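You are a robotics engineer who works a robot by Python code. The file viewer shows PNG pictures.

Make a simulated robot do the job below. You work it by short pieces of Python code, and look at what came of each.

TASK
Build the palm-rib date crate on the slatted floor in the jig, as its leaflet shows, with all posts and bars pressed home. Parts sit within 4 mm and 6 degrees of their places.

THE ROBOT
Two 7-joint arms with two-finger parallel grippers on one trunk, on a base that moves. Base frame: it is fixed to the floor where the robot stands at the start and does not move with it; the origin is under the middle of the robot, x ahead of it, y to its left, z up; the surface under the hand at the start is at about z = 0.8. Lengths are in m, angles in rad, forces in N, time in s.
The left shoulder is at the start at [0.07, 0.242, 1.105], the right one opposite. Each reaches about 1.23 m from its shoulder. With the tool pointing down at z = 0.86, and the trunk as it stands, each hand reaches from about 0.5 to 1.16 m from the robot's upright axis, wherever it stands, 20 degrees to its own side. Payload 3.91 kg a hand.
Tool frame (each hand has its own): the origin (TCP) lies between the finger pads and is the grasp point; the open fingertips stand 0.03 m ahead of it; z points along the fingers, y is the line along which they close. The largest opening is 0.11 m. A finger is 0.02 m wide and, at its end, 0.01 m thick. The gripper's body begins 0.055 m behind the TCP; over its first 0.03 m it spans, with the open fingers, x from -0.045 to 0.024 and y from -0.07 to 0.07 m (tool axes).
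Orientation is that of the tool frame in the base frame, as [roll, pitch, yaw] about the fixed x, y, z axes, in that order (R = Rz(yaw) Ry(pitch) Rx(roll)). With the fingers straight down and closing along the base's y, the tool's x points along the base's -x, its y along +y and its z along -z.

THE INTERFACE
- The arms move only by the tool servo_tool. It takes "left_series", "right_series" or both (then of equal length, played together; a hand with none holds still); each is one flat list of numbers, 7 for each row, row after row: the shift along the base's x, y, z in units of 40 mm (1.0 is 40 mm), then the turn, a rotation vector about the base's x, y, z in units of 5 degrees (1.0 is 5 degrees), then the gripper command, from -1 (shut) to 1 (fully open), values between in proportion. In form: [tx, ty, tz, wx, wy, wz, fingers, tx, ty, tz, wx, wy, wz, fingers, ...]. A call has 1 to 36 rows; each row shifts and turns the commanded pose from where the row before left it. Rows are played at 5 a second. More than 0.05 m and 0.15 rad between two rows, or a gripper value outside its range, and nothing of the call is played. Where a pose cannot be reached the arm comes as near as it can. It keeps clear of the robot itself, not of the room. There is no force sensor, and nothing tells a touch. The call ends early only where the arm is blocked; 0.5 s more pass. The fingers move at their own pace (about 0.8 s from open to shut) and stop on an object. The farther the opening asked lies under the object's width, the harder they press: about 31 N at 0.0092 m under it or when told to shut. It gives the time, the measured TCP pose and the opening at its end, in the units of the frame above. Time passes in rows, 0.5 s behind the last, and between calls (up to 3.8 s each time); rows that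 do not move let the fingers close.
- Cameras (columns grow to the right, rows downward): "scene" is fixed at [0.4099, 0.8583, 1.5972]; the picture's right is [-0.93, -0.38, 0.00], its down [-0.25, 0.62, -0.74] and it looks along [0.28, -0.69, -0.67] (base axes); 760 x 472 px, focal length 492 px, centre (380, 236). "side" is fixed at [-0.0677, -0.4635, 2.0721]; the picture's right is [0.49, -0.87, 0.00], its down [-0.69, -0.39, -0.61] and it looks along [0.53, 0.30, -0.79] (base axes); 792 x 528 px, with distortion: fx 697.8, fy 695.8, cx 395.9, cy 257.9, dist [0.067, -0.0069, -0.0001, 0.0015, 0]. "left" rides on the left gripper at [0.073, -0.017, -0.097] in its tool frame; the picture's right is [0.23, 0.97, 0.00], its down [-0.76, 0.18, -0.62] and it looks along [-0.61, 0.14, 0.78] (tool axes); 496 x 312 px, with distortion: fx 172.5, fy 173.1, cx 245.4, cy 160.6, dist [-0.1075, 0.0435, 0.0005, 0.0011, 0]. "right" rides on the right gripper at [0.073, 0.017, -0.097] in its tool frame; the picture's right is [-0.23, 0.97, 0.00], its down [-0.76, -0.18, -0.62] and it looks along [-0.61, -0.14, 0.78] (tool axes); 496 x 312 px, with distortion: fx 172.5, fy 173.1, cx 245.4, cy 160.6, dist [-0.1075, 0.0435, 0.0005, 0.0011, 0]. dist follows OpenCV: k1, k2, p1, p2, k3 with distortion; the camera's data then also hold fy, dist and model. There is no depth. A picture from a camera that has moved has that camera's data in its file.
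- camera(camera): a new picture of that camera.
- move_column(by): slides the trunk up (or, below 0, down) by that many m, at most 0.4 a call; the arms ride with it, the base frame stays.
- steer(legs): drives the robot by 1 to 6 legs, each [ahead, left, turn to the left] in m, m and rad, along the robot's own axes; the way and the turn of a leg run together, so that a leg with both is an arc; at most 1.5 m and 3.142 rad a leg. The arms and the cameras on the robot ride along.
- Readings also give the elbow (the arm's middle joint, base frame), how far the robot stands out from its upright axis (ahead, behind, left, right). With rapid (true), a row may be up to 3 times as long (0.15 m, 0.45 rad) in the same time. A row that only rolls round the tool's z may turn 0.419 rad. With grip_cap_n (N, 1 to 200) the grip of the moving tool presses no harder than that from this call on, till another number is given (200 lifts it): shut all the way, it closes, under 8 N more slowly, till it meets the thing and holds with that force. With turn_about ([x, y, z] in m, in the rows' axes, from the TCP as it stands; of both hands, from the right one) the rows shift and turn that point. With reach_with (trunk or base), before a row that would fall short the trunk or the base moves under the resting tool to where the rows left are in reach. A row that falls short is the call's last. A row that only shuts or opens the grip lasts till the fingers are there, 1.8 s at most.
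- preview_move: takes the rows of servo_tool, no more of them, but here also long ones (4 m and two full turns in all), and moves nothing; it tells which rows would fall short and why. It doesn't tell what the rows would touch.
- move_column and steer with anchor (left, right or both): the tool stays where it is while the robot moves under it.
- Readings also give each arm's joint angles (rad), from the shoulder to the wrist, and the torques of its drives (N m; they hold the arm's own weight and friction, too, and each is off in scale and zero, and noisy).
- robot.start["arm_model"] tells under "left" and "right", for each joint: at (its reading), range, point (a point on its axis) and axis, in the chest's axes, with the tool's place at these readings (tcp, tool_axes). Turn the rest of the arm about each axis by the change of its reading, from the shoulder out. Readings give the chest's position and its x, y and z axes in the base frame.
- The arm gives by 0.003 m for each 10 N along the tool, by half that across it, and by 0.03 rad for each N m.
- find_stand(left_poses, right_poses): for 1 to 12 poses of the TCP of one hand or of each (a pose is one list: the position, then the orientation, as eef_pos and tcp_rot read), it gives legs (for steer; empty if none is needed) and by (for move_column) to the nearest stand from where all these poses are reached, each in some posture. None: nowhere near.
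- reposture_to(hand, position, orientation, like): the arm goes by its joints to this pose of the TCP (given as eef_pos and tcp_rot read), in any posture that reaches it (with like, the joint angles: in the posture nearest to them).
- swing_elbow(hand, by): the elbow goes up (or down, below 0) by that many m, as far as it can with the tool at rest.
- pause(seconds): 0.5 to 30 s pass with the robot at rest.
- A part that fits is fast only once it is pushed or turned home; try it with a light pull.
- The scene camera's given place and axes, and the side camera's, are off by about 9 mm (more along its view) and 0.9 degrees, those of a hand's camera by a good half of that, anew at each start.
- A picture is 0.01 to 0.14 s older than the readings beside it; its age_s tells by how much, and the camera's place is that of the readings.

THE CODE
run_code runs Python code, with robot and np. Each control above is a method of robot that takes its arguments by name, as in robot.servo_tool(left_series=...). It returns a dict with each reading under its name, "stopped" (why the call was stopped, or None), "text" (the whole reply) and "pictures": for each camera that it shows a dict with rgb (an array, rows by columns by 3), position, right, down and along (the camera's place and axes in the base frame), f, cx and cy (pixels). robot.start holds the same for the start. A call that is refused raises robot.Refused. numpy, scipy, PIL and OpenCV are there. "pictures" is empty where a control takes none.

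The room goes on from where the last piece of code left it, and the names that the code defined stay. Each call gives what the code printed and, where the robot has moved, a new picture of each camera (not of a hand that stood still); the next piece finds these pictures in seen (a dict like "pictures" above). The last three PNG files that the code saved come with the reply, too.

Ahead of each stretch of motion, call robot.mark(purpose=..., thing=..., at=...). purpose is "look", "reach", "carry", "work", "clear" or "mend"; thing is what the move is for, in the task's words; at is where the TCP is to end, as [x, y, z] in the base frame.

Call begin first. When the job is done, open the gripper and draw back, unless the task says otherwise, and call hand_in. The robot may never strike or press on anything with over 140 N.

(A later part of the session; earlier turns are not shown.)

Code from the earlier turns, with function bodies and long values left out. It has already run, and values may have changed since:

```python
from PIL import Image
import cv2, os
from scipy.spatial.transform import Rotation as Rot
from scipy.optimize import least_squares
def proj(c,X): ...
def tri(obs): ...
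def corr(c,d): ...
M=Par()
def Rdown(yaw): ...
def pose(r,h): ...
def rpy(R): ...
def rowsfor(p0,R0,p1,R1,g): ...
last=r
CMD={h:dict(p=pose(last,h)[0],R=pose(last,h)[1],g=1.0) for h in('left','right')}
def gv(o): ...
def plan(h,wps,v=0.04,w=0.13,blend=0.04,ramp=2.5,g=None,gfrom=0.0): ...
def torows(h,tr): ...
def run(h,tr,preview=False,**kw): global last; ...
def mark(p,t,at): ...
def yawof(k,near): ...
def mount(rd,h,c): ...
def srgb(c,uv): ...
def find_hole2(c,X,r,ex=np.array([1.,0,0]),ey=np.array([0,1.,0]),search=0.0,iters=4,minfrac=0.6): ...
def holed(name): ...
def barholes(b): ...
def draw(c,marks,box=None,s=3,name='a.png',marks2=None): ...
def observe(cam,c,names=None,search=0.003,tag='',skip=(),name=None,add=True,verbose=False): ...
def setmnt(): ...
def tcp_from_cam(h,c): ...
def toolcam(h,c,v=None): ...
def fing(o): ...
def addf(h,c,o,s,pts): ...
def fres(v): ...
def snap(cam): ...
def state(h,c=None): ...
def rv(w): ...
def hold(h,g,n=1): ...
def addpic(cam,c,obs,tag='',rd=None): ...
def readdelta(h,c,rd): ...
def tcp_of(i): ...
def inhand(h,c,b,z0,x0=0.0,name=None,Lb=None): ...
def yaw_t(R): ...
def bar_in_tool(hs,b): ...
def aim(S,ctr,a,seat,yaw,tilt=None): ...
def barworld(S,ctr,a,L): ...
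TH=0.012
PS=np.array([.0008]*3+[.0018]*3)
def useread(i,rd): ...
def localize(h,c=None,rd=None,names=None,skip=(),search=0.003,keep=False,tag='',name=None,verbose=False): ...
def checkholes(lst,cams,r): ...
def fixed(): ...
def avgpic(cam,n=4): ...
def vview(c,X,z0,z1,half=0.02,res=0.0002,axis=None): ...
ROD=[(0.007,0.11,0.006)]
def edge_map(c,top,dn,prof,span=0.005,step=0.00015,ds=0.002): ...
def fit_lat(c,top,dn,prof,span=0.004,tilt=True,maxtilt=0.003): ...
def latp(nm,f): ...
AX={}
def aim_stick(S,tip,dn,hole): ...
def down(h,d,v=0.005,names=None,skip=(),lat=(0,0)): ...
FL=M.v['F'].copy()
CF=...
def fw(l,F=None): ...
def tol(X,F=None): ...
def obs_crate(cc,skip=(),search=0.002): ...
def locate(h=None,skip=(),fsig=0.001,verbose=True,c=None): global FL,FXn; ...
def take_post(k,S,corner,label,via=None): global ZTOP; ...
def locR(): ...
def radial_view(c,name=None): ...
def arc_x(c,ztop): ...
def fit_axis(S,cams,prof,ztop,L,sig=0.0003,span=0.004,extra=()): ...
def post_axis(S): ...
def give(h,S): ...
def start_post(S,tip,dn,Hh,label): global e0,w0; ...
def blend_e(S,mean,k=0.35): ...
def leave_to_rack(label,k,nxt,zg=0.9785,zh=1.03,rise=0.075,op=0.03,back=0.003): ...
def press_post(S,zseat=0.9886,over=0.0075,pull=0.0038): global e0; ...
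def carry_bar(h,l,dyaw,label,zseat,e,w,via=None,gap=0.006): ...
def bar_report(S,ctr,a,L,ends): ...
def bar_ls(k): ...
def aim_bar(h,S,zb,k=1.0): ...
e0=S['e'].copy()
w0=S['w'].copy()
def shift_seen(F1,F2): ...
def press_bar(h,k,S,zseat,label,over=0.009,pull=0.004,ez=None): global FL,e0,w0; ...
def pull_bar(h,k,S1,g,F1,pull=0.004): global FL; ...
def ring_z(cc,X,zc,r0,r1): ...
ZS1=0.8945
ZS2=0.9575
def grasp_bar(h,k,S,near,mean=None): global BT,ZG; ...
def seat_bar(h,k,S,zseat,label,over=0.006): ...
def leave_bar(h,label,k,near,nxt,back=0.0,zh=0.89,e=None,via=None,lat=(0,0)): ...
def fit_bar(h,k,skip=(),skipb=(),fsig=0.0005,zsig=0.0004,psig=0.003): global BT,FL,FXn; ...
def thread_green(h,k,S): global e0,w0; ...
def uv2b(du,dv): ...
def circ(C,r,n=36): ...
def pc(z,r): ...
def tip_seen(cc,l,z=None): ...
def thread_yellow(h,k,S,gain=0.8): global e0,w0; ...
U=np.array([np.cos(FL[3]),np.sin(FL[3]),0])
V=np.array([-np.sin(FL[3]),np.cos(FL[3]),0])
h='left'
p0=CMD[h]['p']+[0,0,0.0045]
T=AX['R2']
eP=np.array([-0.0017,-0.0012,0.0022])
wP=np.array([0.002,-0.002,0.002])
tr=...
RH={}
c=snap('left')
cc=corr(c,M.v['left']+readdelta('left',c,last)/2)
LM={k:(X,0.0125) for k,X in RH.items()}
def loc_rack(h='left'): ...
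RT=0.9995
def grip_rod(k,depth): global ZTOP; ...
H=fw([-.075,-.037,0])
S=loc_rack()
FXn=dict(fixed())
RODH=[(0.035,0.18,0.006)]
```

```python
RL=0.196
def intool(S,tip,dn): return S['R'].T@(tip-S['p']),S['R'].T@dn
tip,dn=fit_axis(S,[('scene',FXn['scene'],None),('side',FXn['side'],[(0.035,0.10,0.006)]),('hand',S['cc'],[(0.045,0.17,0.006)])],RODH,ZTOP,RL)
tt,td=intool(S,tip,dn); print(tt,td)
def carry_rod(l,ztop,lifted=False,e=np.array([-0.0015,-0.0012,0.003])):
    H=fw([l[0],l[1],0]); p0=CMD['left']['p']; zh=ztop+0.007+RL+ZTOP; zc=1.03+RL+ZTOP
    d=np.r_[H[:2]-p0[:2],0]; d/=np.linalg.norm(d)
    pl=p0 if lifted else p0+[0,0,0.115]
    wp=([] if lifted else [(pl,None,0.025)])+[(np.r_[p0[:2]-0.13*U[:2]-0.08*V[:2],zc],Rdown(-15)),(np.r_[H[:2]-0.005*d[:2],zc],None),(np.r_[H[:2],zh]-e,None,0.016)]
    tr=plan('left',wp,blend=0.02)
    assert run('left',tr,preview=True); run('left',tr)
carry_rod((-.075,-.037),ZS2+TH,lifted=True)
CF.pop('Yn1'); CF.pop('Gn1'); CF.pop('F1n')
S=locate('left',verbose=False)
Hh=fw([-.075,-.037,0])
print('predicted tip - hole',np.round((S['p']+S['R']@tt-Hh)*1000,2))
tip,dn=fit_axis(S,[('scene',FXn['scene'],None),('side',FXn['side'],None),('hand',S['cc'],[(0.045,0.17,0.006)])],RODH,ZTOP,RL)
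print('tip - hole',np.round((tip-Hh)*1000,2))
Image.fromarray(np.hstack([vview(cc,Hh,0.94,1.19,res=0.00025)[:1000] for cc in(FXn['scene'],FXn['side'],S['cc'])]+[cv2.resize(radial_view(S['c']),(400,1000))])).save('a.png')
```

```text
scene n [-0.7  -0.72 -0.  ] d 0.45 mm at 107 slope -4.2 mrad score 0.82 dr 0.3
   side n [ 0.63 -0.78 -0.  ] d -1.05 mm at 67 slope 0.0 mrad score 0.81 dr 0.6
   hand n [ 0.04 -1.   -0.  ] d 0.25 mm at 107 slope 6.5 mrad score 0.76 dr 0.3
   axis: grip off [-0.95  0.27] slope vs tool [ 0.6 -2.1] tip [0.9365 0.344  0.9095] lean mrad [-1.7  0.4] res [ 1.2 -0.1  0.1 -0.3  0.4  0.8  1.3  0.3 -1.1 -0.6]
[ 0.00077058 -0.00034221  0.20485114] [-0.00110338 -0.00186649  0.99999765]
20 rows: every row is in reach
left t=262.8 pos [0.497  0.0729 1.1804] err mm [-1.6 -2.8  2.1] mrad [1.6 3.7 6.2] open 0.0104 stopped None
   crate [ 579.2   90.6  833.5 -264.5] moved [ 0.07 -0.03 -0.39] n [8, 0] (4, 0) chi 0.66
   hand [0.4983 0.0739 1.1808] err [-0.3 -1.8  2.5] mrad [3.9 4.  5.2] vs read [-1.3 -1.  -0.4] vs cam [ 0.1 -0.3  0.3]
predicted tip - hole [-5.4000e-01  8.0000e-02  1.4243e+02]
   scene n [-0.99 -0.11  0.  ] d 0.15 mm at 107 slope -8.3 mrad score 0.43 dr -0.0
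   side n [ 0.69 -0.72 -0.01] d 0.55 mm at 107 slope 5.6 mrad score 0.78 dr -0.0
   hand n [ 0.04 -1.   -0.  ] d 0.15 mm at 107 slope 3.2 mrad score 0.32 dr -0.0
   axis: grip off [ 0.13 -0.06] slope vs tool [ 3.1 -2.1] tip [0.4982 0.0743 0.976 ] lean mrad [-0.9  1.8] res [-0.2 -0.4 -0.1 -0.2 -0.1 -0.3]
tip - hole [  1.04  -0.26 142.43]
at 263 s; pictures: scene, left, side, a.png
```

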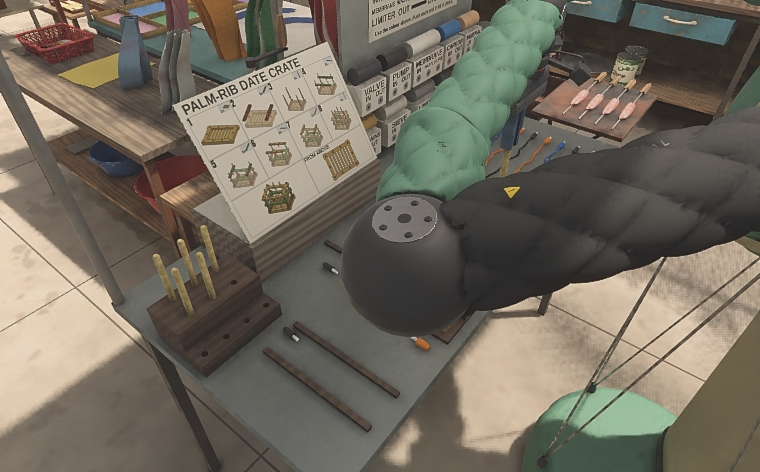

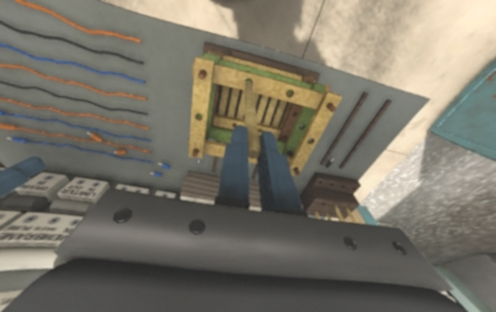

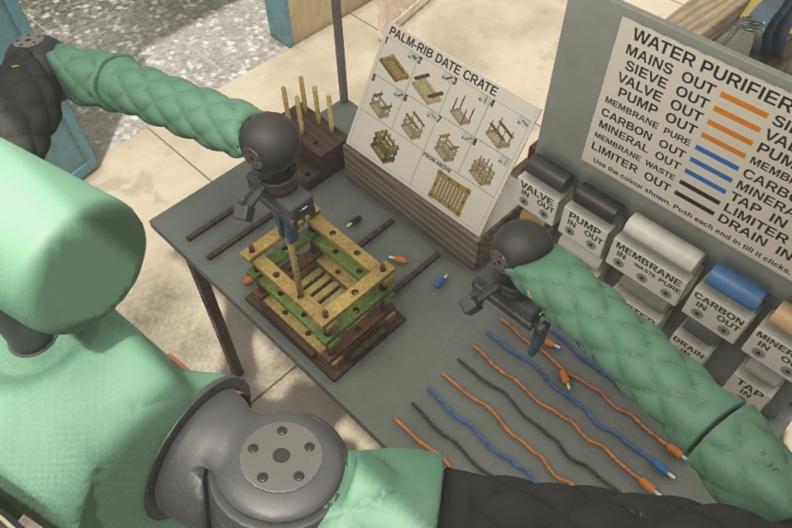

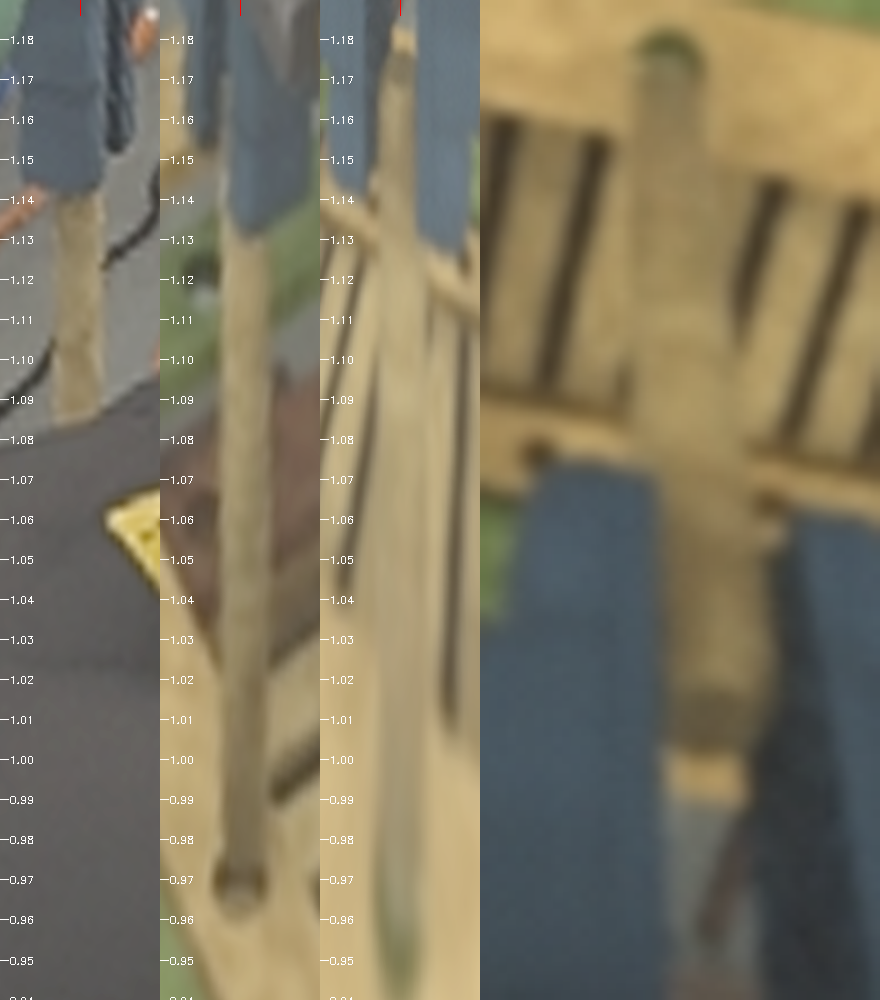

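```python
def quick(h='left'):
    c=snap(h); d=readdelta(h,c,last)/2; cc=corr(c,M.v[h]+d); oh=obs_crate(cc,(),0.003); n=d
    if oh:
        ks=list(oh); X=fw(np.array([CF[k][0] for k in ks])); Uv=np.array([oh[k][0] for k in ks]); sg=np.array([oh[k][1] for k in ks])[:,None]
        n=least_squares(lambda n:np.r_[((proj(corr(c,M.v[h]+n),X)-Uv)/sg).ravel(),(n-d)/PS],d,loss='soft_l1',f_scale=2,x_scale=0.001).x
    p,R=tcp_from_cam(h,corr(c,n)); e=p-CMD[h]['p']; w=Rot.from_matrix(R@CMD[h]['R'].T).as_rotvec()
    print('   loc',len(oh),np.round(p,4),'err',np.round(e*1000,1),'mrad',np.round(w*1000,1),'tip z %.4f'%(p[2]-ZTOP-RL))
    return dict(c=c,p=p,R=R,e=e,w=w,cc=corr(c,M.v[h]+n))
def feed_rod(S,tip,dn,Hh,levels,label):
    """levels: tops of the holes to enter, from above"""
    global e0,w0
    Sb=blend_e(S,(-0.0013,-0.0014),0.4); Sb['e'][2]=0.5*(S['e'][2]+0.003)
    q,Q=aim_stick(Sb,tip,dn,Hh); e0=Sb['e'].copy(); w0=S['w'].copy()
    mark("work",label,q+e0-[0,0,0.023])
    zt=lambda z:q+[0,0,z-Hh[2]]
    for i,z in enumerate(levels):
        if i==0: wp=[(np.r_[q[:2],CMD['left']['p'][2]-0.003],Q,0.003),(zt(z-0.007),None,0.004)]
        else: wp=[(zt(z+0.004),None,0.018),(zt(z-0.007),None,0.004)]
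        run('left',plan('left',wp,blend=0.001,ramp=1))
        S=quick(); g=give('left',S)
        if g[2]>0.003: print('   CAUGHT at',z); return S,False
    return S,True
tip_avg=0.5*(tip+S['p']+S['R']@tt); dn_avg=0.5*(dn+S['R']@td)
S,ok=feed_rod(S,tip_avg,dn_avg,Hh,[ZS2+TH,ZS1+TH,FL[2]],"press thin upright bar 1 home")
```

```text
left t=264.2 pos [0.4966 0.0746 1.1673] err mm [-1.7 -1.4  2.7] mrad [ 1.3 -1.8  5.2] open 0.0104 stopped None
   loc 4 [0.4975 0.0743 1.1681] err [-0.8 -1.8  3.5] mrad [ 1.9 -3.3  3.9] tip z 0.9632
   give [-0.1 -0.1  0.7] [-2.  -7.4 -1.3] tq [39.26, 4.41, 16.17, 6.85, 0.15, -0.29, 0.41]
left t=265.9 pos [0.4977 0.0739 1.1058] err mm [-0.6 -2.1  4.2] mrad [ 1.1 -2.8  4.2] open 0.0104 stopped None
   loc 3 [0.4971 0.0739 1.1056] err [-1.1 -2.1  4. ] mrad [ 1.3 -3.   3. ] tip z 0.9008
   give [-0.4 -0.5  1.3] [-2.6 -7.1 -2.1] tq [38.49, 5.27, 15.97, 9.32, 0.05, -0.26, 0.41]
left t=267.8 pos [0.4969 0.0737 1.031 ] err mm [-1.4 -2.3  2.3] mrad [ 4.2 -2.6  5.2] open 0.0104 stopped None
   loc 4 [0.4971 0.0735 1.0321] err [-1.1 -2.6  3.5] mrad [ 5.1 -3.8  3.2] tip z 0.8273
   give [-0.4 -0.9  0.8] [ 1.1 -7.9 -1.9] tq [37.99, 5.56, 15.52, 11.22, 0.29, -0.26, 0.33]
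at 268 s; pictures: scene, left, side
```

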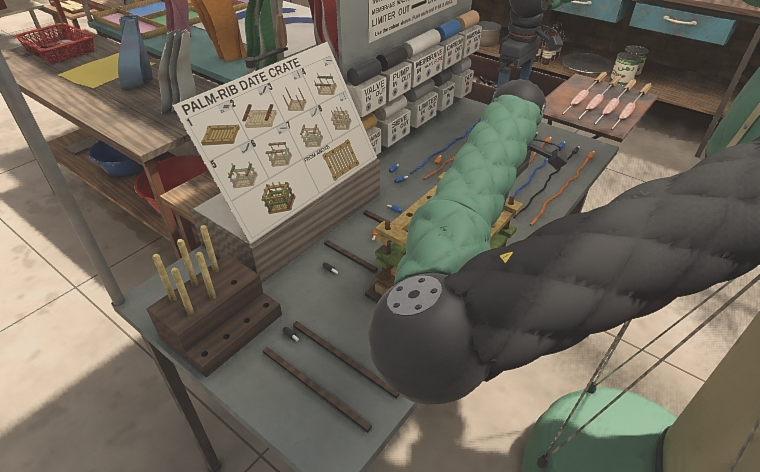

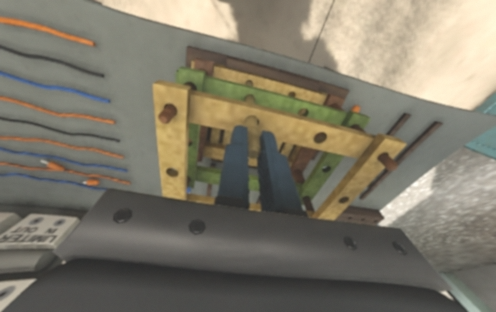

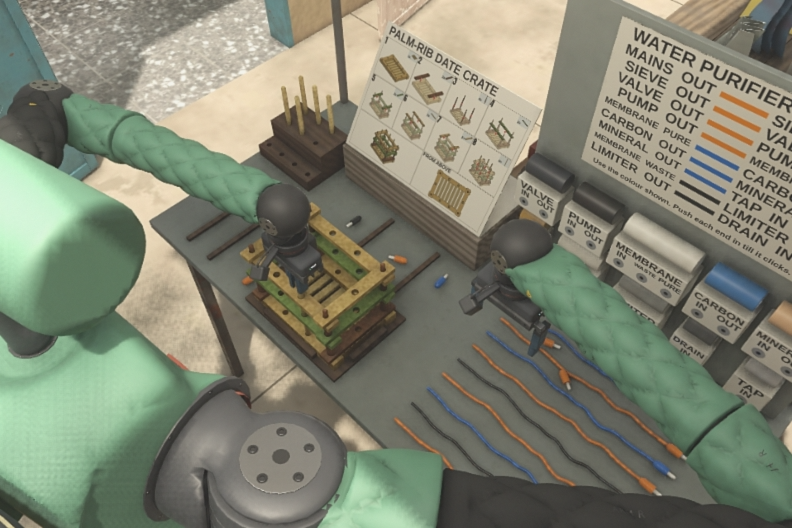

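```python
e0=np.array([S['e'][0],S['e'][1],0.0032]); w0=S['w'].copy()
run('left',plan('left',[(CMD['left']['p']+[0,0,-0.019],None)],v=0.005,ramp=1)); S=quick(); g=give('left',S)
for i in range(3):
    if g[2]>0.0062: break
    run('left',plan('left',[(CMD['left']['p']+[0,0,-min(0.0075-g[2],0.006)],None)],v=0.003,ramp=1)); S=quick(); g=give('left',S)
S1=S; F1=dict(fixed())
```

```text
left t=269.0 pos [0.4971 0.0731 1.0185] err mm [-1.2 -2.9  8.8] mrad [ 2.1 -3.1  5.2] open 0.0104 stopped None
   loc 4 [0.4971 0.074  1.0191] err [-1.2 -2.1  9.5] mrad [ 4.2 -3.2  3.7] tip z 0.8143
   give [-0.   0.5  6.3] [-0.8  0.7  0.5] tq [30.56, 5.33, 10.44, 6.74, -0.26, 0.01, 0.5]
at 269 s; pictures: scene, left, side
```

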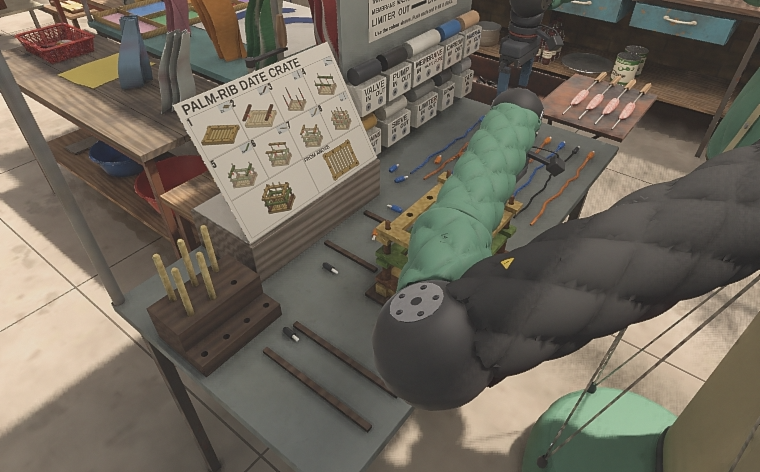

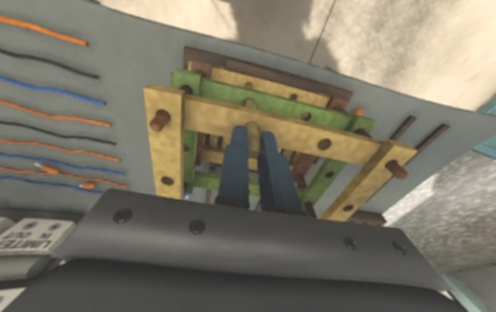

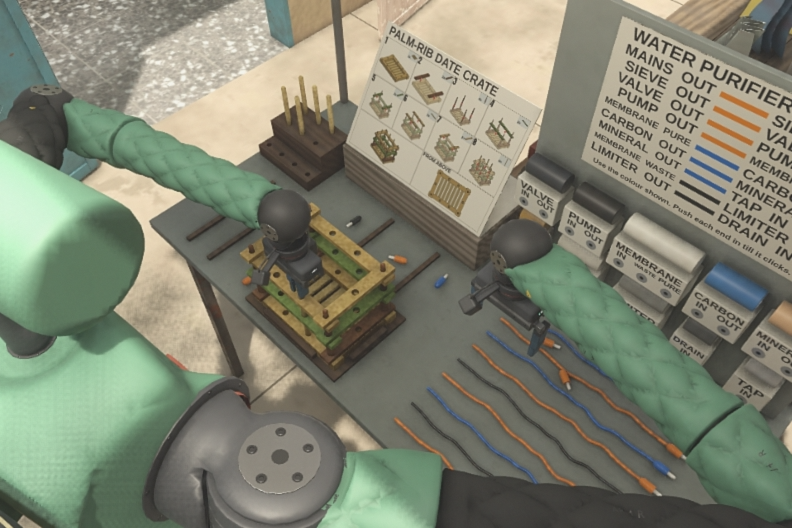

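```python
ca=S['c']
run('left',plan('left',[(CMD['left']['p']+[0,0,-0.0028],None)],v=0.003,ramp=1)); S1=quick(); g=give('left',S1); F1=dict(fixed())
def pull_rod(S1,g,F1,pull=0.0042):
    run('left',plan('left',[(CMD['left']['p']+[0,0,g[2]+pull],None)],v=0.004,ramp=1))
    c=snap('left'); p=(pose(last,'left')[0]+tcp_from_cam('left',c)[0])/2
    F2=dict(fixed()); shift_seen(F1,F2)
    print('   hand rose about %.1f mm; tq'%((p[2]-S1['p'][2])*1000),last['left_joint torques'])
    return c
cb=pull_rod(S1,g,F1)
Image.fromarray(np.hstack([radial_view(ca),radial_view(S1['c']),radial_view(cb)])).save('a.png')
```

```text
left t=269.8 pos [0.4969 0.0751 1.0165] err mm [-1.4 -0.9  9.6] mrad [ 2.  -7.2  4.2] open 0.0105 stopped None
   loc 4 [0.4974 0.0743 1.0174] err [-0.9 -1.7 10.5] mrad [ 2.3 -7.6  1.9] tip z 0.8125
   give [0.3 0.8 7.3] [-2.8 -3.7 -1.4] tq [27.81, 4.74, 6.39, 7.98, -0.08, 0.34, 0.4]
left t=270.9 pos [0.4983 0.074  1.0188] err mm [ 0.  -2.   0.4] mrad [ 1.6 -0.9  5.2] open 0.0104 stopped None
   crate shift seen side {'F2f': [-0.0, 0.1], 'BR1': [0.3, 0.6], 'Gf1': [0.3, 0.2], 'Gf2': [0.5, -0.0], 'Yf1': [0.9, -0.1], 'Yf2': [1.3, -0.1], 'Yn2': [1.7, 0.8], 'Yr': [0.9, 0.4]}
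   crate shift seen scene {'Yf1': [0.7, -0.2], 'Yf2': [1.1, -0.3]}
   crate 3D shift {'Yf1': [0.7, -0.1, 0.1], 'Yf2': [1.1, -0.2, 0.1]}
   hand rose about 2.0 mm; tq [40.16, 5.19, 17.49, 13.45, 0.16, -0.18, 0.45]
at 271 s; pictures: scene, side, a.png
```

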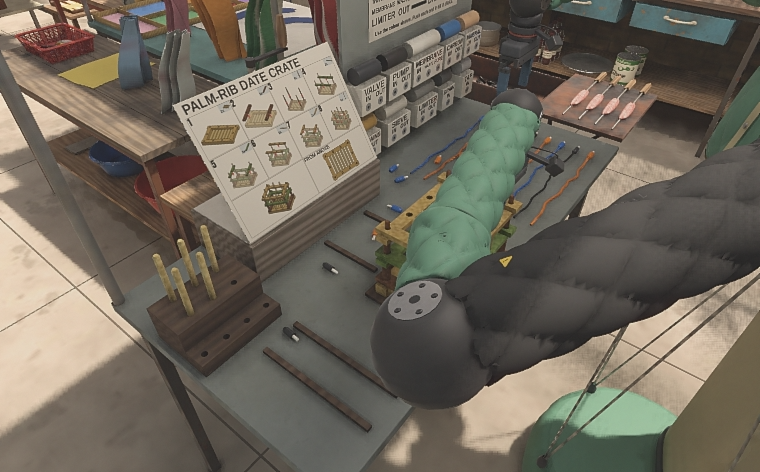

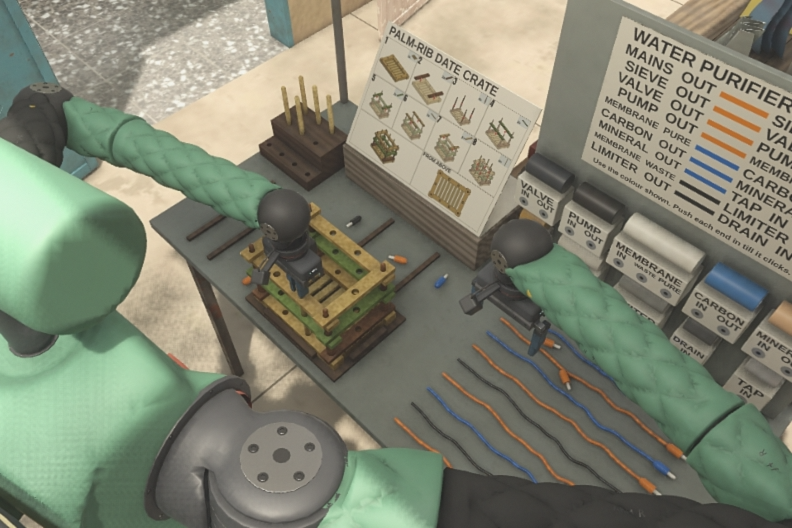

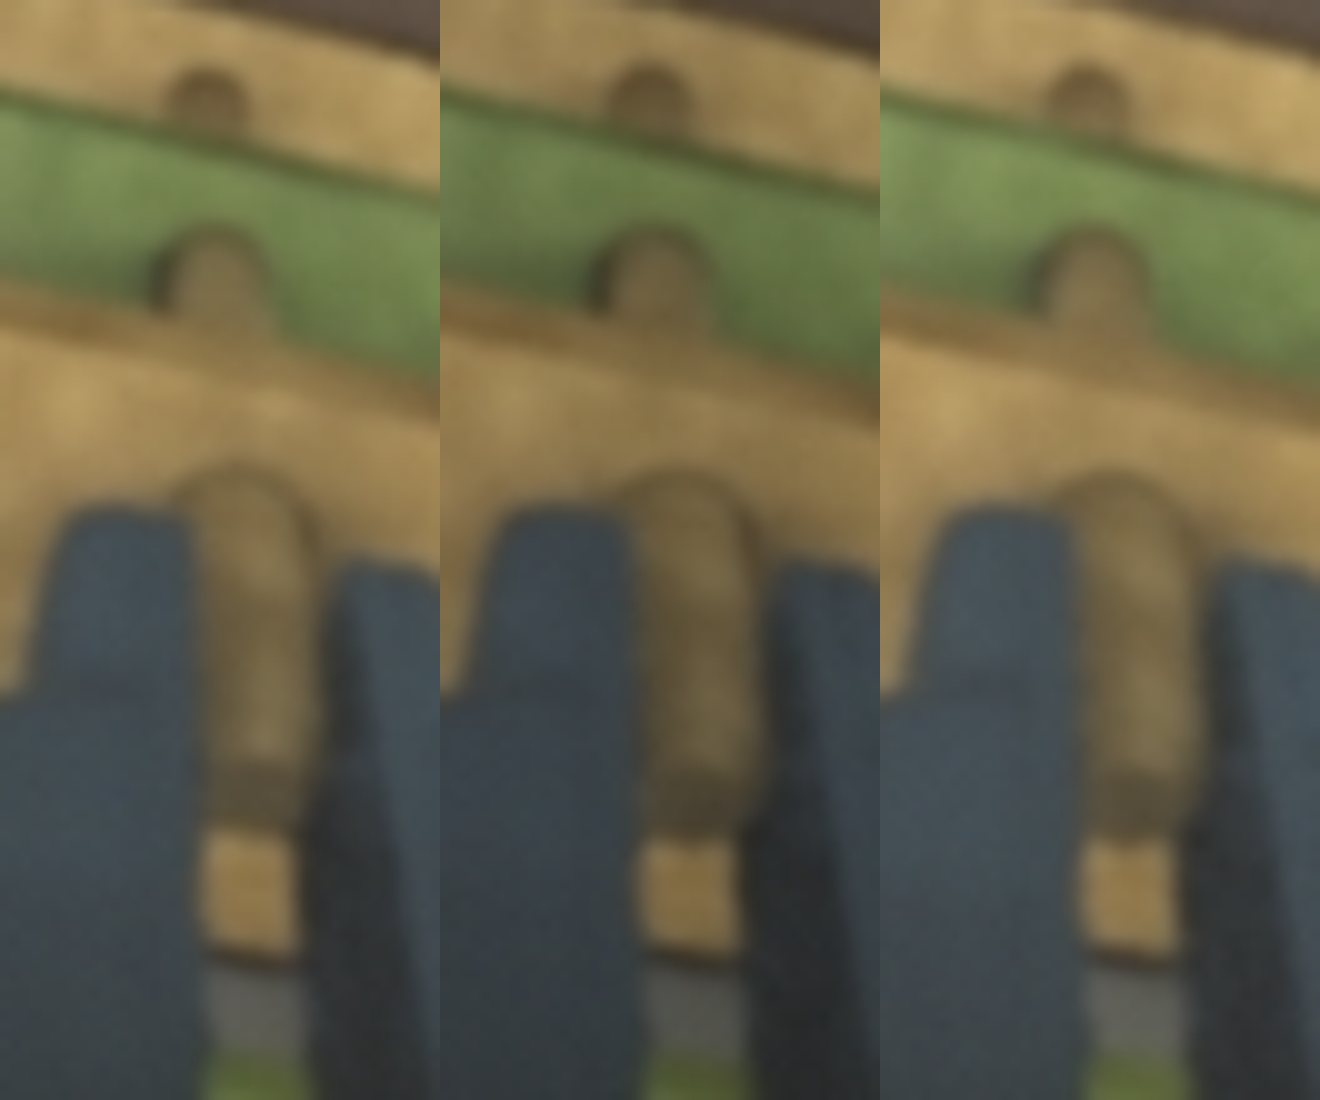

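```python
def leave_rod(label,k,nxt,back=0.0035):
    h='left'; p0=CMD[h]['p']+[0,0,-back]
    mark("clear",label,np.r_[p0[:2],1.08])
    run(h,[(p0,CMD[h]['R'],-1.0),(p0,CMD[h]['R'],gv(0.032))])
    T=AX[k]; mark("reach",nxt,(T[0],T[1],1.0075))
    tr=plan(h,[(np.r_[p0[:2],1.085],None,0.03),(np.array([T[0]-0.02,T[1]-0.012,1.08]),rv(-wP)@Rdown(-15)),(np.array([T[0],T[1],1.046])-eP,None,0.02)],blend=0.025)
    assert run(h,tr,preview=True); run(h,tr)
def check_rods(ls):
    for l in ls:
        X=fw([*l,0]); print('  rod',l)
        for nm,cc in FXn.items(): latp(nm,fit_lat(cc,[X[0],X[1],1.0097],[0,0,-1],[(0.005,0.026,0.006)],span=0.003,tilt=False))
def fetch_rod(k,l,ztop,label,pop):
    global Hh
    grip_rod(k,0.022)
    H=fw([*l,0]); mark("carry",label,(H[0],H[1],1.0185))
    carry_rod(l,ztop)
    for kk in pop: CF.pop(kk,None)
    S=locate('left',verbose=False); Hh=fw([*l,0])
    tip,dn=fit_axis(S,[('scene',FXn['scene'],None),('side',FXn['side'],None),('hand',S['cc'],[(0.045,0.17,0.006)])],RODH,ZTOP,RL)
    print('tip - hole',np.round((tip-Hh)*1000,2))
    Image.fromarray(np.hstack([vview(cc,Hh,0.95,1.20,res=0.00025)[:1000] for cc in(FXn['scene'],FXn['side'],S['cc'])]+[cv2.resize(radial_view(S['c']),(400,1000))])).save('a.png')
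    return S,tip,dn
wP=np.array([0.003,0.001,0.002])
leave_rod("thin upright bar 1",'R1',"thin upright bar 2")
locate(); check_rods([(-.075,-.037)])
X=fw([-.075,-.037,0]); Image.fromarray(np.hstack([vview(cc,X,0.82,1.03,res=0.0002) for cc in FXn.values()])).save('b.png')
S,tip,dn=fetch_rod('R1',(0,-.11),ZS2+2*TH,"thin upright bar 2 to the right end",['Yr','Gr','BR1'])
```

```text
left t=271.8 pos [0.498  0.0739 1.0178] err mm [-0.3 -2.1  2.9] mrad [ 1.6 -0.9  5.2] open 0.0316 stopped None
20 rows: every row is in reach
left t=276.2 pos [0.9499 0.3915 1.0456] err mm [-2.6 -1.8  1.8] mrad [-0.  -0.3  5.2] open 0.0316 stopped None
   crate [ 578.5   90.2  833.5 -262.6] moved [-0.74 -0.43  1.92] n [11, 4]  chi 0.74
      side {'F2f': [-0.1, 0.1], 'BR1': [-0.3, -0.3], 'BQ1': [-0.1, -0.1], 'Gf1': [0.1, 0.1], 'Gf2': [0.2, -0.1], 'Gr': [-0.1, -0.4], 'Yf1': [0.1, 0.0], 'Yf2': [-0.0, 0.2], 'Yn2': [0.9, 0.1], 'Yr': [-0.2, -0.2], 'Yl': [-0.1, -0.2]}
      scene {'Gf1': [0.1, 0.0], 'Yf1': [-0.2, 0.4], 'Yf2': [-0.3, 0.5], 'Yr': [-0.3, 0.5]}
  rod (-0.075, -0.037)
   side n [ 0.69 -0.72  0.  ] d -1.55 mm at 15 slope 0.0 mrad score 0.53 dr -0.9
   scene n [-0.99 -0.11 -0.  ] d 1.45 mm at 15 slope 0.0 mrad score 0.25 dr -0.9
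   loc 4 [0.9512 0.3924 1.046 ] err [-1.3 -0.9  2.2] mrad [1.7 0.  5.2] vs read [-1.3 -0.9 -0.4]
   hand n [ 0.04 -1.    0.  ] d -0.30 mm at 58 slope 3.9 mrad score 0.86 dr 0.3
left t=277.4 pos [0.9522 0.3925 1.0066] err mm [-0.1 -1.   1.3] mrad [ 1.5 -1.1 -0.2] open 0.0316 stopped None
   loc 4 [0.9525 0.3919 1.0082] err [ 0.2 -1.7  2.9] mrad [ 0.2 -0.2 -0.7] vs read [-0.3  0.6 -1.6]
   rod in tool [1.7 0.1 8.7]
left t=278.0 pos [0.9522 0.3923 1.0063] err mm [-0.1 -1.2  1. ] mrad [-1.1  1.7  0.8] open 0.0106 stopped None
26 rows: every row is in reach
left t=283.9 pos [ 0.5487 -0.0177  1.1928] err mm [-2.7 -2.9  2.6] mrad [0.5 4.  4.2] open 0.0106 stopped None
   crate [ 578.6   90.1  833.5 -260.7] moved [ 0.1  -0.14  1.91] n [7, 3] (4, 0) chi 0.89
   hand [ 0.5498 -0.0168  1.1938] err [-1.6 -2.   3.6] mrad [0.8 3.  3.4] vs read [-1.1 -0.9 -1. ] vs cam [ 0.8  0.6 -0.5]
   scene n [-0.99 -0.16  0.  ] d 0.45 mm at 107 slope 20.8 mrad score 0.26 dr -0.9
   side n [ 0.59 -0.81 -0.  ] d -0.70 mm at 107 slope 5.6 mrad score 0.60 dr -0.0
   hand n [ 0.04 -1.   -0.  ] d -0.15 mm at 107 slope 0.0 mrad score 0.55 dr 0.3
   axis: grip off [-0.55  0.27] slope vs tool [-0.3  0.3] tip [ 0.5486 -0.0163  0.9891] lean mrad [-3.3  1.1] res [ 0.8  0.   0.3  0.   0.4 -0.9]
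tip - hole [-1.5900e+00 -1.0000e-01  1.5559e+02]
at 284 s; pictures: scene, left, side, b.png, a.png
```

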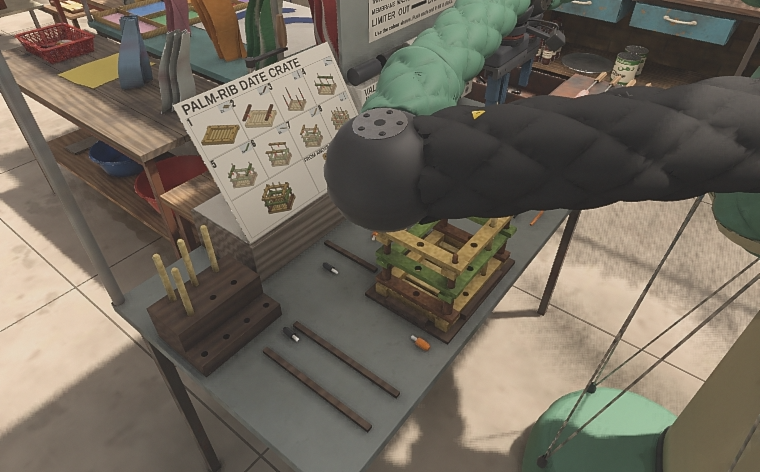

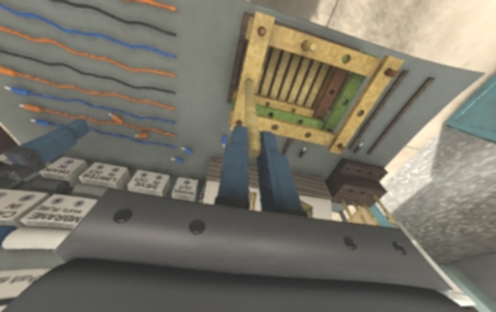

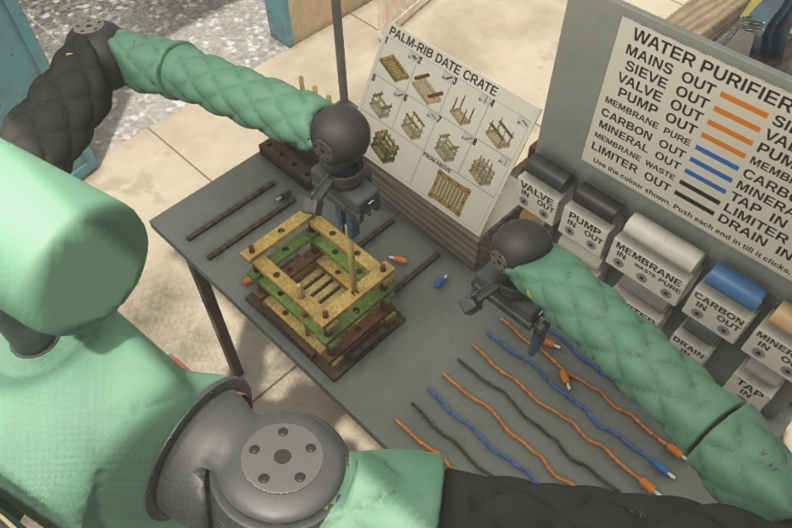

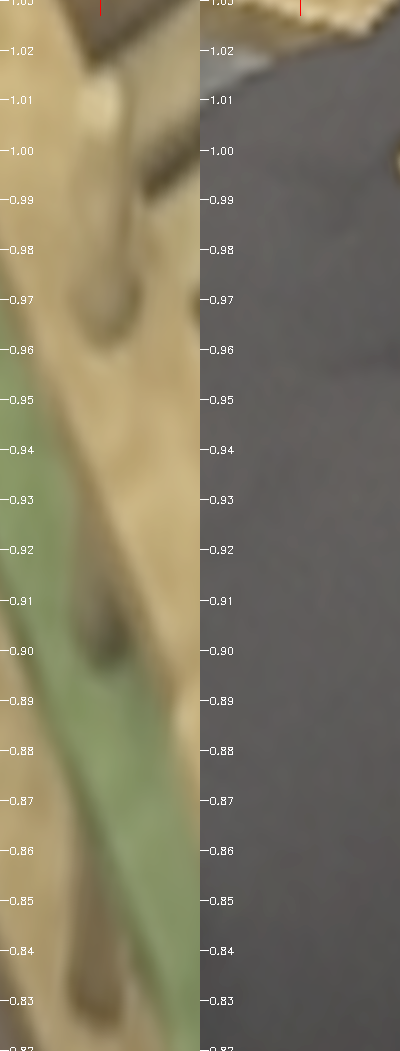

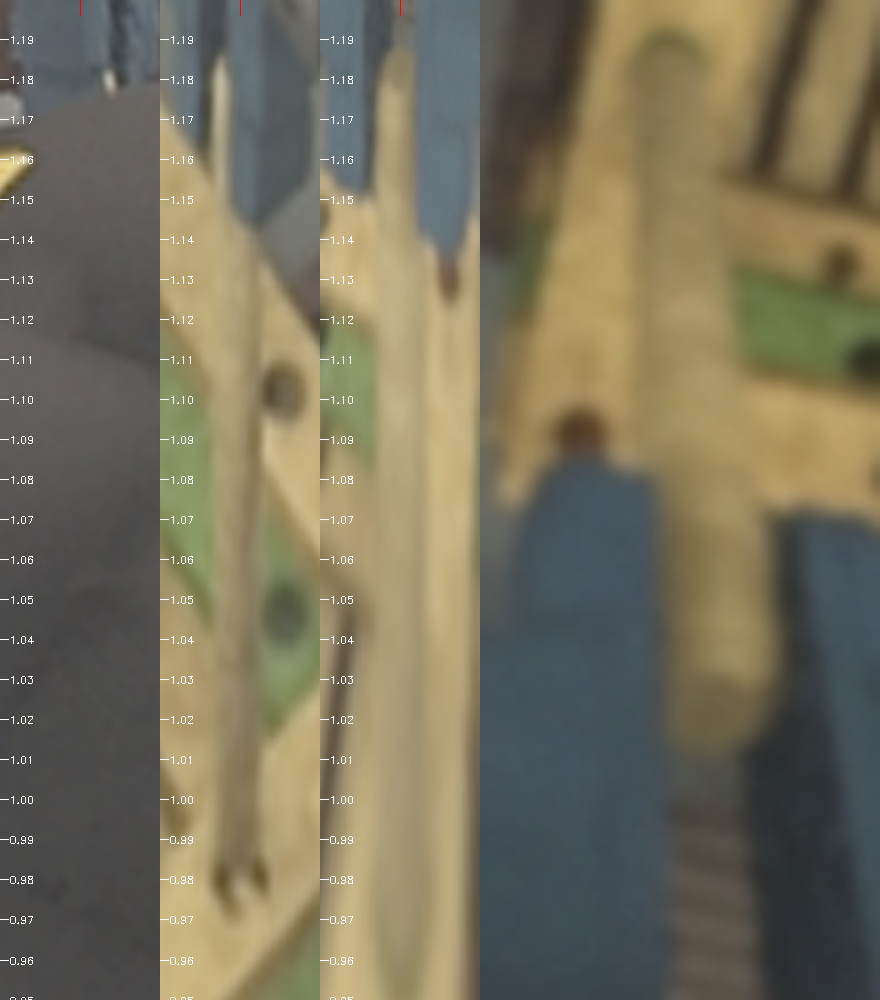

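```python
GX=0.0017; GS=0.0
def rod_axis(S):
    S2=dict(S); S2['p']=S['p']+S['R']@np.array([GX,0,0]); S2['R']=S['R']@rv([0,GS,0])
    return fit_axis(S2,[('scene',FXn['scene'],None),('side',FXn['side'],None),('hand',S['cc'],[(0.045,0.17,0.006)])],RODH,ZTOP,RL)
tip,dn=rod_axis(S); print('tip - hole',np.round((tip-Hh)*1000,2))
ZSEAT=0.8137
def press_rod(S,over=0.0072):
    global e0,w0
    e0=np.array([S['e'][0],S['e'][1],0.0031]); w0=S['w'].copy()
    zc=ZSEAT+RL+ZTOP-e0[2]; p=CMD['left']['p']
    run('left',plan('left',[(np.r_[p[:2],zc],None,0.006),(np.r_[p[:2],zc-over],None,0.003)],ramp=1,blend=0.001))
    S1=quick(); g=give('left',S1); F1=dict(fixed())
    cb=pull_rod(S1,g,F1)
    Image.fromarray(np.hstack([radial_view(S['c']),radial_view(S1['c']),radial_view(cb)])).save('b.png')
    return S1
S,ok=feed_rod(S,tip,dn,Hh,[ZS2+2*TH,ZS1+2*TH,FL[2]+TH,FL[2]],"press thin upright bar 2 home")
if ok: S1=press_rod(S)
```

```text
scene n [-0.99 -0.15  0.  ] d -1.05 mm at 107 slope 20.8 mrad score 0.26 dr -0.9
   side n [ 0.59 -0.81 -0.  ] d 0.65 mm at 107 slope 5.6 mrad score 0.61 dr -0.0
   hand n [ 0.05 -1.   -0.  ] d 0.30 mm at 107 slope 0.0 mrad score 0.54 dr 0.3
   axis: grip off [ 0.19 -0.09] slope vs tool [ 3.2 -2.6] tip [ 0.5484 -0.0168  0.9891] lean mrad [ 0.3 -1.8] res [-0.3 -0.5 -0.1 -0.3 -0.1 -0.2]
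tip - hole [ -1.8   -0.59 155.59]
left t=285.4 pos [ 0.5518 -0.0176  1.1773] err mm [-1.4 -2.8  1.4] mrad [-1.4  3.8  4.2] open 0.0106 stopped None
   loc 6 [ 0.5518 -0.0177  1.1781] err [-1.3 -2.8  2.2] mrad [-1.4  2.8  4. ] tip z 0.9734
   give [ 0.1 -1.1 -1.1] [-2.2 -0.1  0.6] tq [44.98, 2.05, 18.3, 6.27, 0.21, -0.29, 0.47]
left t=287.1 pos [ 0.5512 -0.0166  1.1146] err mm [-2.  -1.8  1.7] mrad [-2.3  4.   4.2] open 0.0106 stopped None
   loc 6 [ 0.5518 -0.0171  1.1154] err [-1.3 -2.2  2.5] mrad [-1.4  2.3  4.4] tip z 0.9107
   give [ 0.1 -0.5 -0.8] [-2.2 -0.6  1.1] tq [45.19, 1.46, 17.62, 8.37, 0.23, -0.37, 0.52]
left t=289.0 pos [ 0.551  -0.0164  1.0419] err mm [-2.2 -1.6  2. ] mrad [-3.3  4.3  4.2] open 0.0106 stopped None
   loc 6 [ 0.5518 -0.0161  1.0423] err [-1.3 -1.2  2.4] mrad [-0.6  1.9  3.2] tip z 0.8376
   give [ 0.1  0.5 -0.9] [-1.4 -1.1 -0.2] tq [45.1, 1.97, 17.27, 9.93, 0.18, -0.41, 0.49]
left t=290.1 pos [ 0.5523 -0.017   1.0294] err mm [-0.9 -2.2  1.5] mrad [2.7 2.7 3.2] open 0.0106 stopped None
   loc 7 [ 0.5519 -0.0181  1.0301] err [-1.3 -3.3  2.2] mrad [4.3 0.8 3.6] tip z 0.8254
   give [ 0.2 -1.5 -1.1] [ 3.5 -2.1  0.3] tq [42.6, 2.04, 16.93, 10.86, 0.39, 0.04, 0.42]
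left t=291.4 pos [ 0.5522 -0.0161  1.0185] err mm [-1.  -1.3 10.4] mrad [1.7 2.9 3.2] open 0.0107 stopped None
   loc 7 [ 0.5518 -0.0167  1.018 ] err [-1.3 -1.9  9.9] mrad [2.2 2.  2.8] tip z 0.8133
   give [-0.   1.4  6.8] [-2.1  1.2 -0.9] tq [32.39, 3.07, 8.12, 7.3, 0.07, 0.45, 0.4]
left t=292.7 pos [ 0.5523 -0.0164  1.0201] err mm [-0.9 -1.6  1. ] mrad [-9.6  3.9  2.2] open 0.0106 stopped None
   crate shift seen side {'F2f': [-0.2, -1.7], 'BQ1': [-0.3, -1.7], 'Yn2': [0.1, -0.5], 'Yl': [0.1, -0.7]}
   crate shift seen scene {}
   crate 3D shift {}
   hand rose about 2.5 mm; tq [45.0, 1.68, 19.29, 11.91, 0.29, -0.43, 0.53]
at 293 s; pictures: scene, left, side, b.png
```

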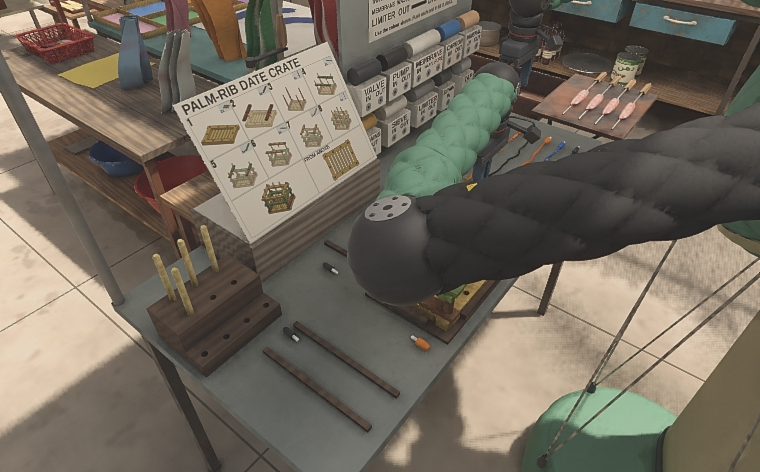

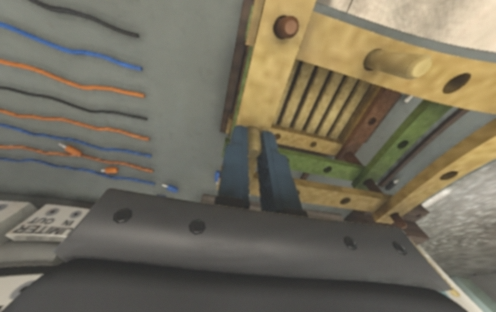

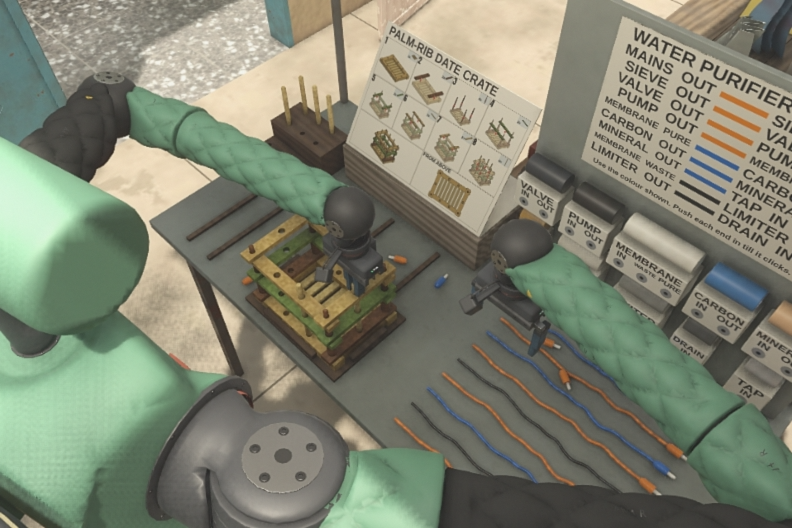

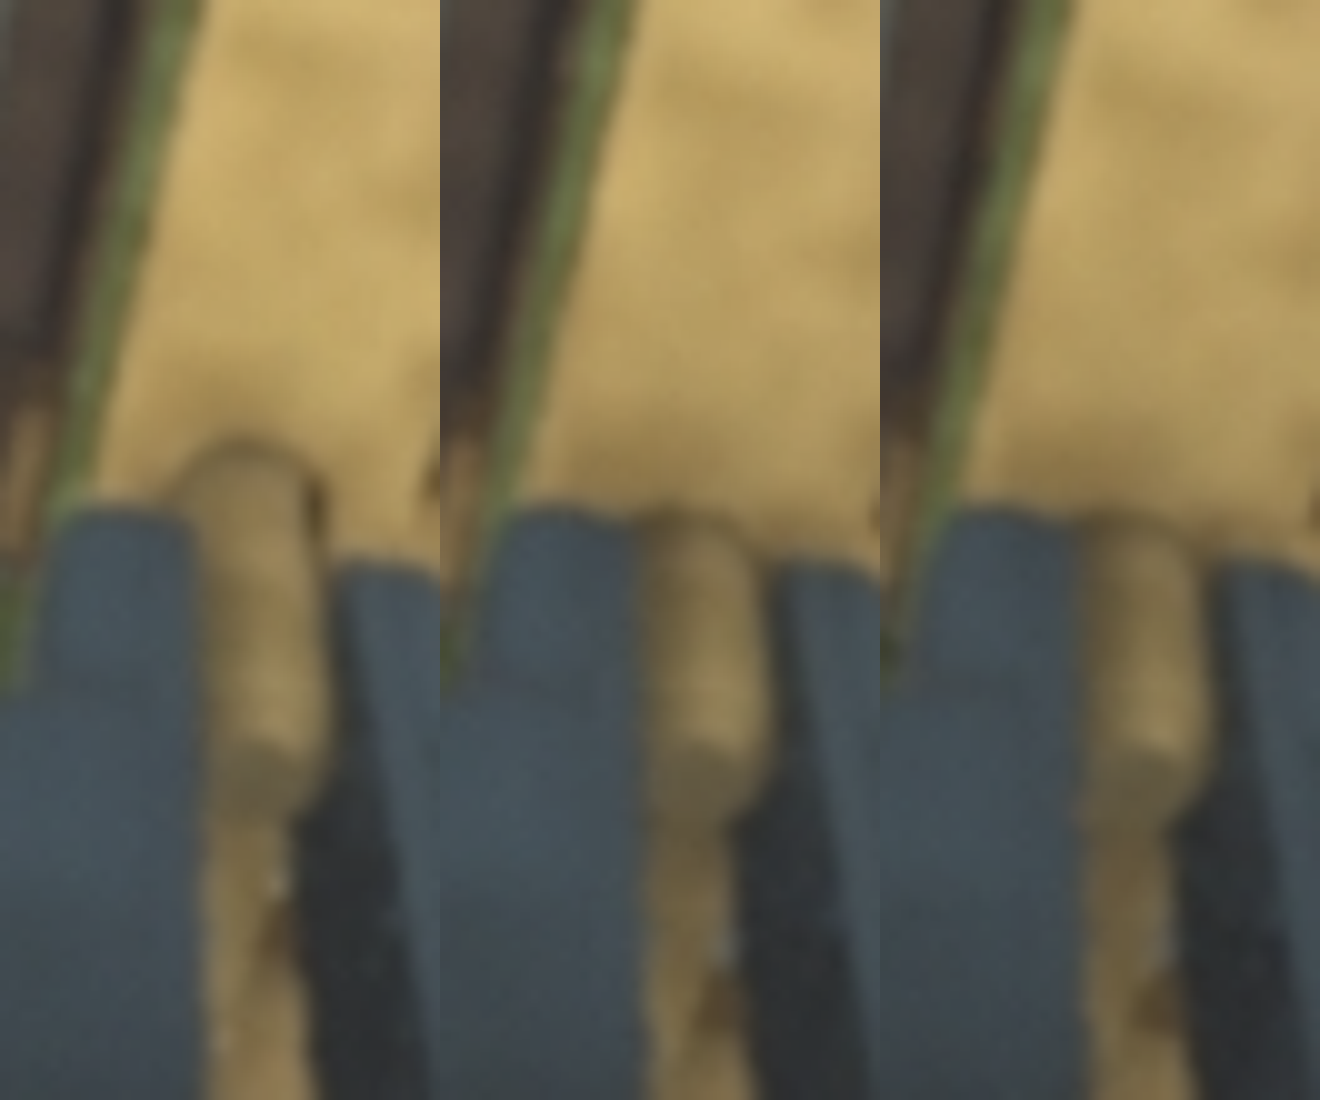

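```python
def fetch_rod(k,l,ztop,label,pop):
    global Hh,GX,GS
    Sg=grip_rod(k,0.022)
    T=AX[k].copy(); T[2]=RT-0.01
    GX=(Sg['R'].T@(T-Sg['p']))[0]; dt=Sg['R'].T@np.array([0,0,-1.]); GS=0.7*dt[0]
    print('   grip offset %.1f mm, lean in tool %.1f mrad'%(GX*1000,GS*1000))
    H=fw([*l,0]); mark("carry",label,(H[0],H[1],1.0185))
    carry_rod(l,ztop,e=np.array([-0.0013,-0.0016,0.003])-U*GX)
    for kk in pop: CF.pop(kk,None)
    S=locate('left',verbose=False); Hh=fw([*l,0])
    tip,dn=rod_axis(S)
    print('tip - hole',np.round((tip-Hh)*1000,2))
    Image.fromarray(np.hstack([vview(cc,Hh,0.95,1.20,res=0.00025)[:1000] for cc in(FXn['scene'],FXn['side'],S['cc'])]+[cv2.resize(radial_view(S['c']),(400,1000))])).save('a.png')
    return S,tip,dn
leave_rod("thin upright bar 2",'R0',"thin upright bar 3",back=0.004)
locate()
S,tip,dn=fetch_rod('R0',(.075,-.037),ZS2+TH,"thin upright bar 3 to the far side",['Yf1','Gf1','F1f'])
```

```text
left t=293.4 pos [ 0.5526 -0.0174  1.016 ] err mm [-0.6 -2.6  0.9] mrad [ 2.6 -1.4  3.2] open 0.0315 stopped None
22 rows: every row is in reach
left t=298.3 pos [0.9648 0.4396 1.0453] err mm [-0.6 -2.2  1.5] mrad [-2.   0.3  4.2] open 0.0315 stopped None
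   crate [ 578.6   88.6  833.5 -260.4] moved [ 0.01 -1.44  0.26] n [8, 2]  chi 0.69
      side {'F2f': [-0.1, -0.0], 'BQ1': [-0.0, -0.0], 'Gf1': [0.1, 0.1], 'Gf2': [0.2, 0.0], 'Yf1': [0.1, -0.0], 'Yf2': [0.0, 0.1], 'Yn2': [0.8, -0.1], 'Yl': [-0.3, -0.2]}
      scene {'Yf1': [-0.6, 0.2], 'Yf2': [-0.2, 0.1]}
   loc 4 [0.9645 0.4396 1.0459] err [-0.9 -2.1  2.1] mrad [-0.6 -0.3  3.9] vs read [ 0.3 -0.  -0.6]
   hand n [ 0.05 -1.    0.  ] d -0.05 mm at 58 slope 5.9 mrad score 0.85 dr 0.3
left t=299.7 pos [0.9642 0.4391 1.006 ] err mm [-0.8 -3.4  0.7] mrad [-1.7  1.2 -2.1] open 0.0315 stopped None
   loc 4 [0.9649 0.4404 1.0068] err [-0.2 -2.   1.5] mrad [-2.  -0.8 -3.9] vs read [-0.7 -1.3 -0.8]
   rod in tool [ 1.2 -0.1  7.3]
left t=300.5 pos [0.9643 0.4391 1.0064] err mm [-0.7 -3.4  1.1] mrad [-1.7  1.2 -2.1] open 0.0105 stopped None
   grip offset 1.2 mm, lean in tool 0.7 mrad
25 rows: every row is in reach
left t=306.0 pos [0.6421 0.0341 1.1782] err mm [-1.9 -0.8  1.4] mrad [-0.1  2.1  2.2] open 0.0105 stopped None
   crate [ 578.6   88.5  833.5 -259.1] moved [ 0.07 -0.11  1.27] n [6, 2] (4, 0) chi 0.93
   hand [0.6431 0.033  1.1792] err [-0.9 -1.8  2.4] mrad [0.3 1.1 1.4] vs read [-1.   1.1 -1. ] vs cam [-0.9 -1.3 -0. ]
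   scene n [-0.96 -0.27  0.  ] d 1.20 mm at 107 slope 20.8 mrad score 0.34 dr -0.9
   side n [ 0.58 -0.82 -0.  ] d 1.30 mm at 107 slope 9.7 mrad score 0.79 dr -0.0
   hand n [ 0.04 -1.   -0.  ] d 0.65 mm at 107 slope 4.8 mrad score 0.77 dr -0.0
   axis: grip off [ 0.47 -0.18] slope vs tool [ 6.7 -4.4] tip [0.6433 0.0324 0.9759] lean mrad [ 4.9 -3.9] res [-0.6 -0.9 -0.1 -0.4 -0.4 -0.3  0.1 -0. ]
tip - hole [  1.67  -1.14 142.4 ]
at 306 s; pictures: scene, left, side, a.png
```

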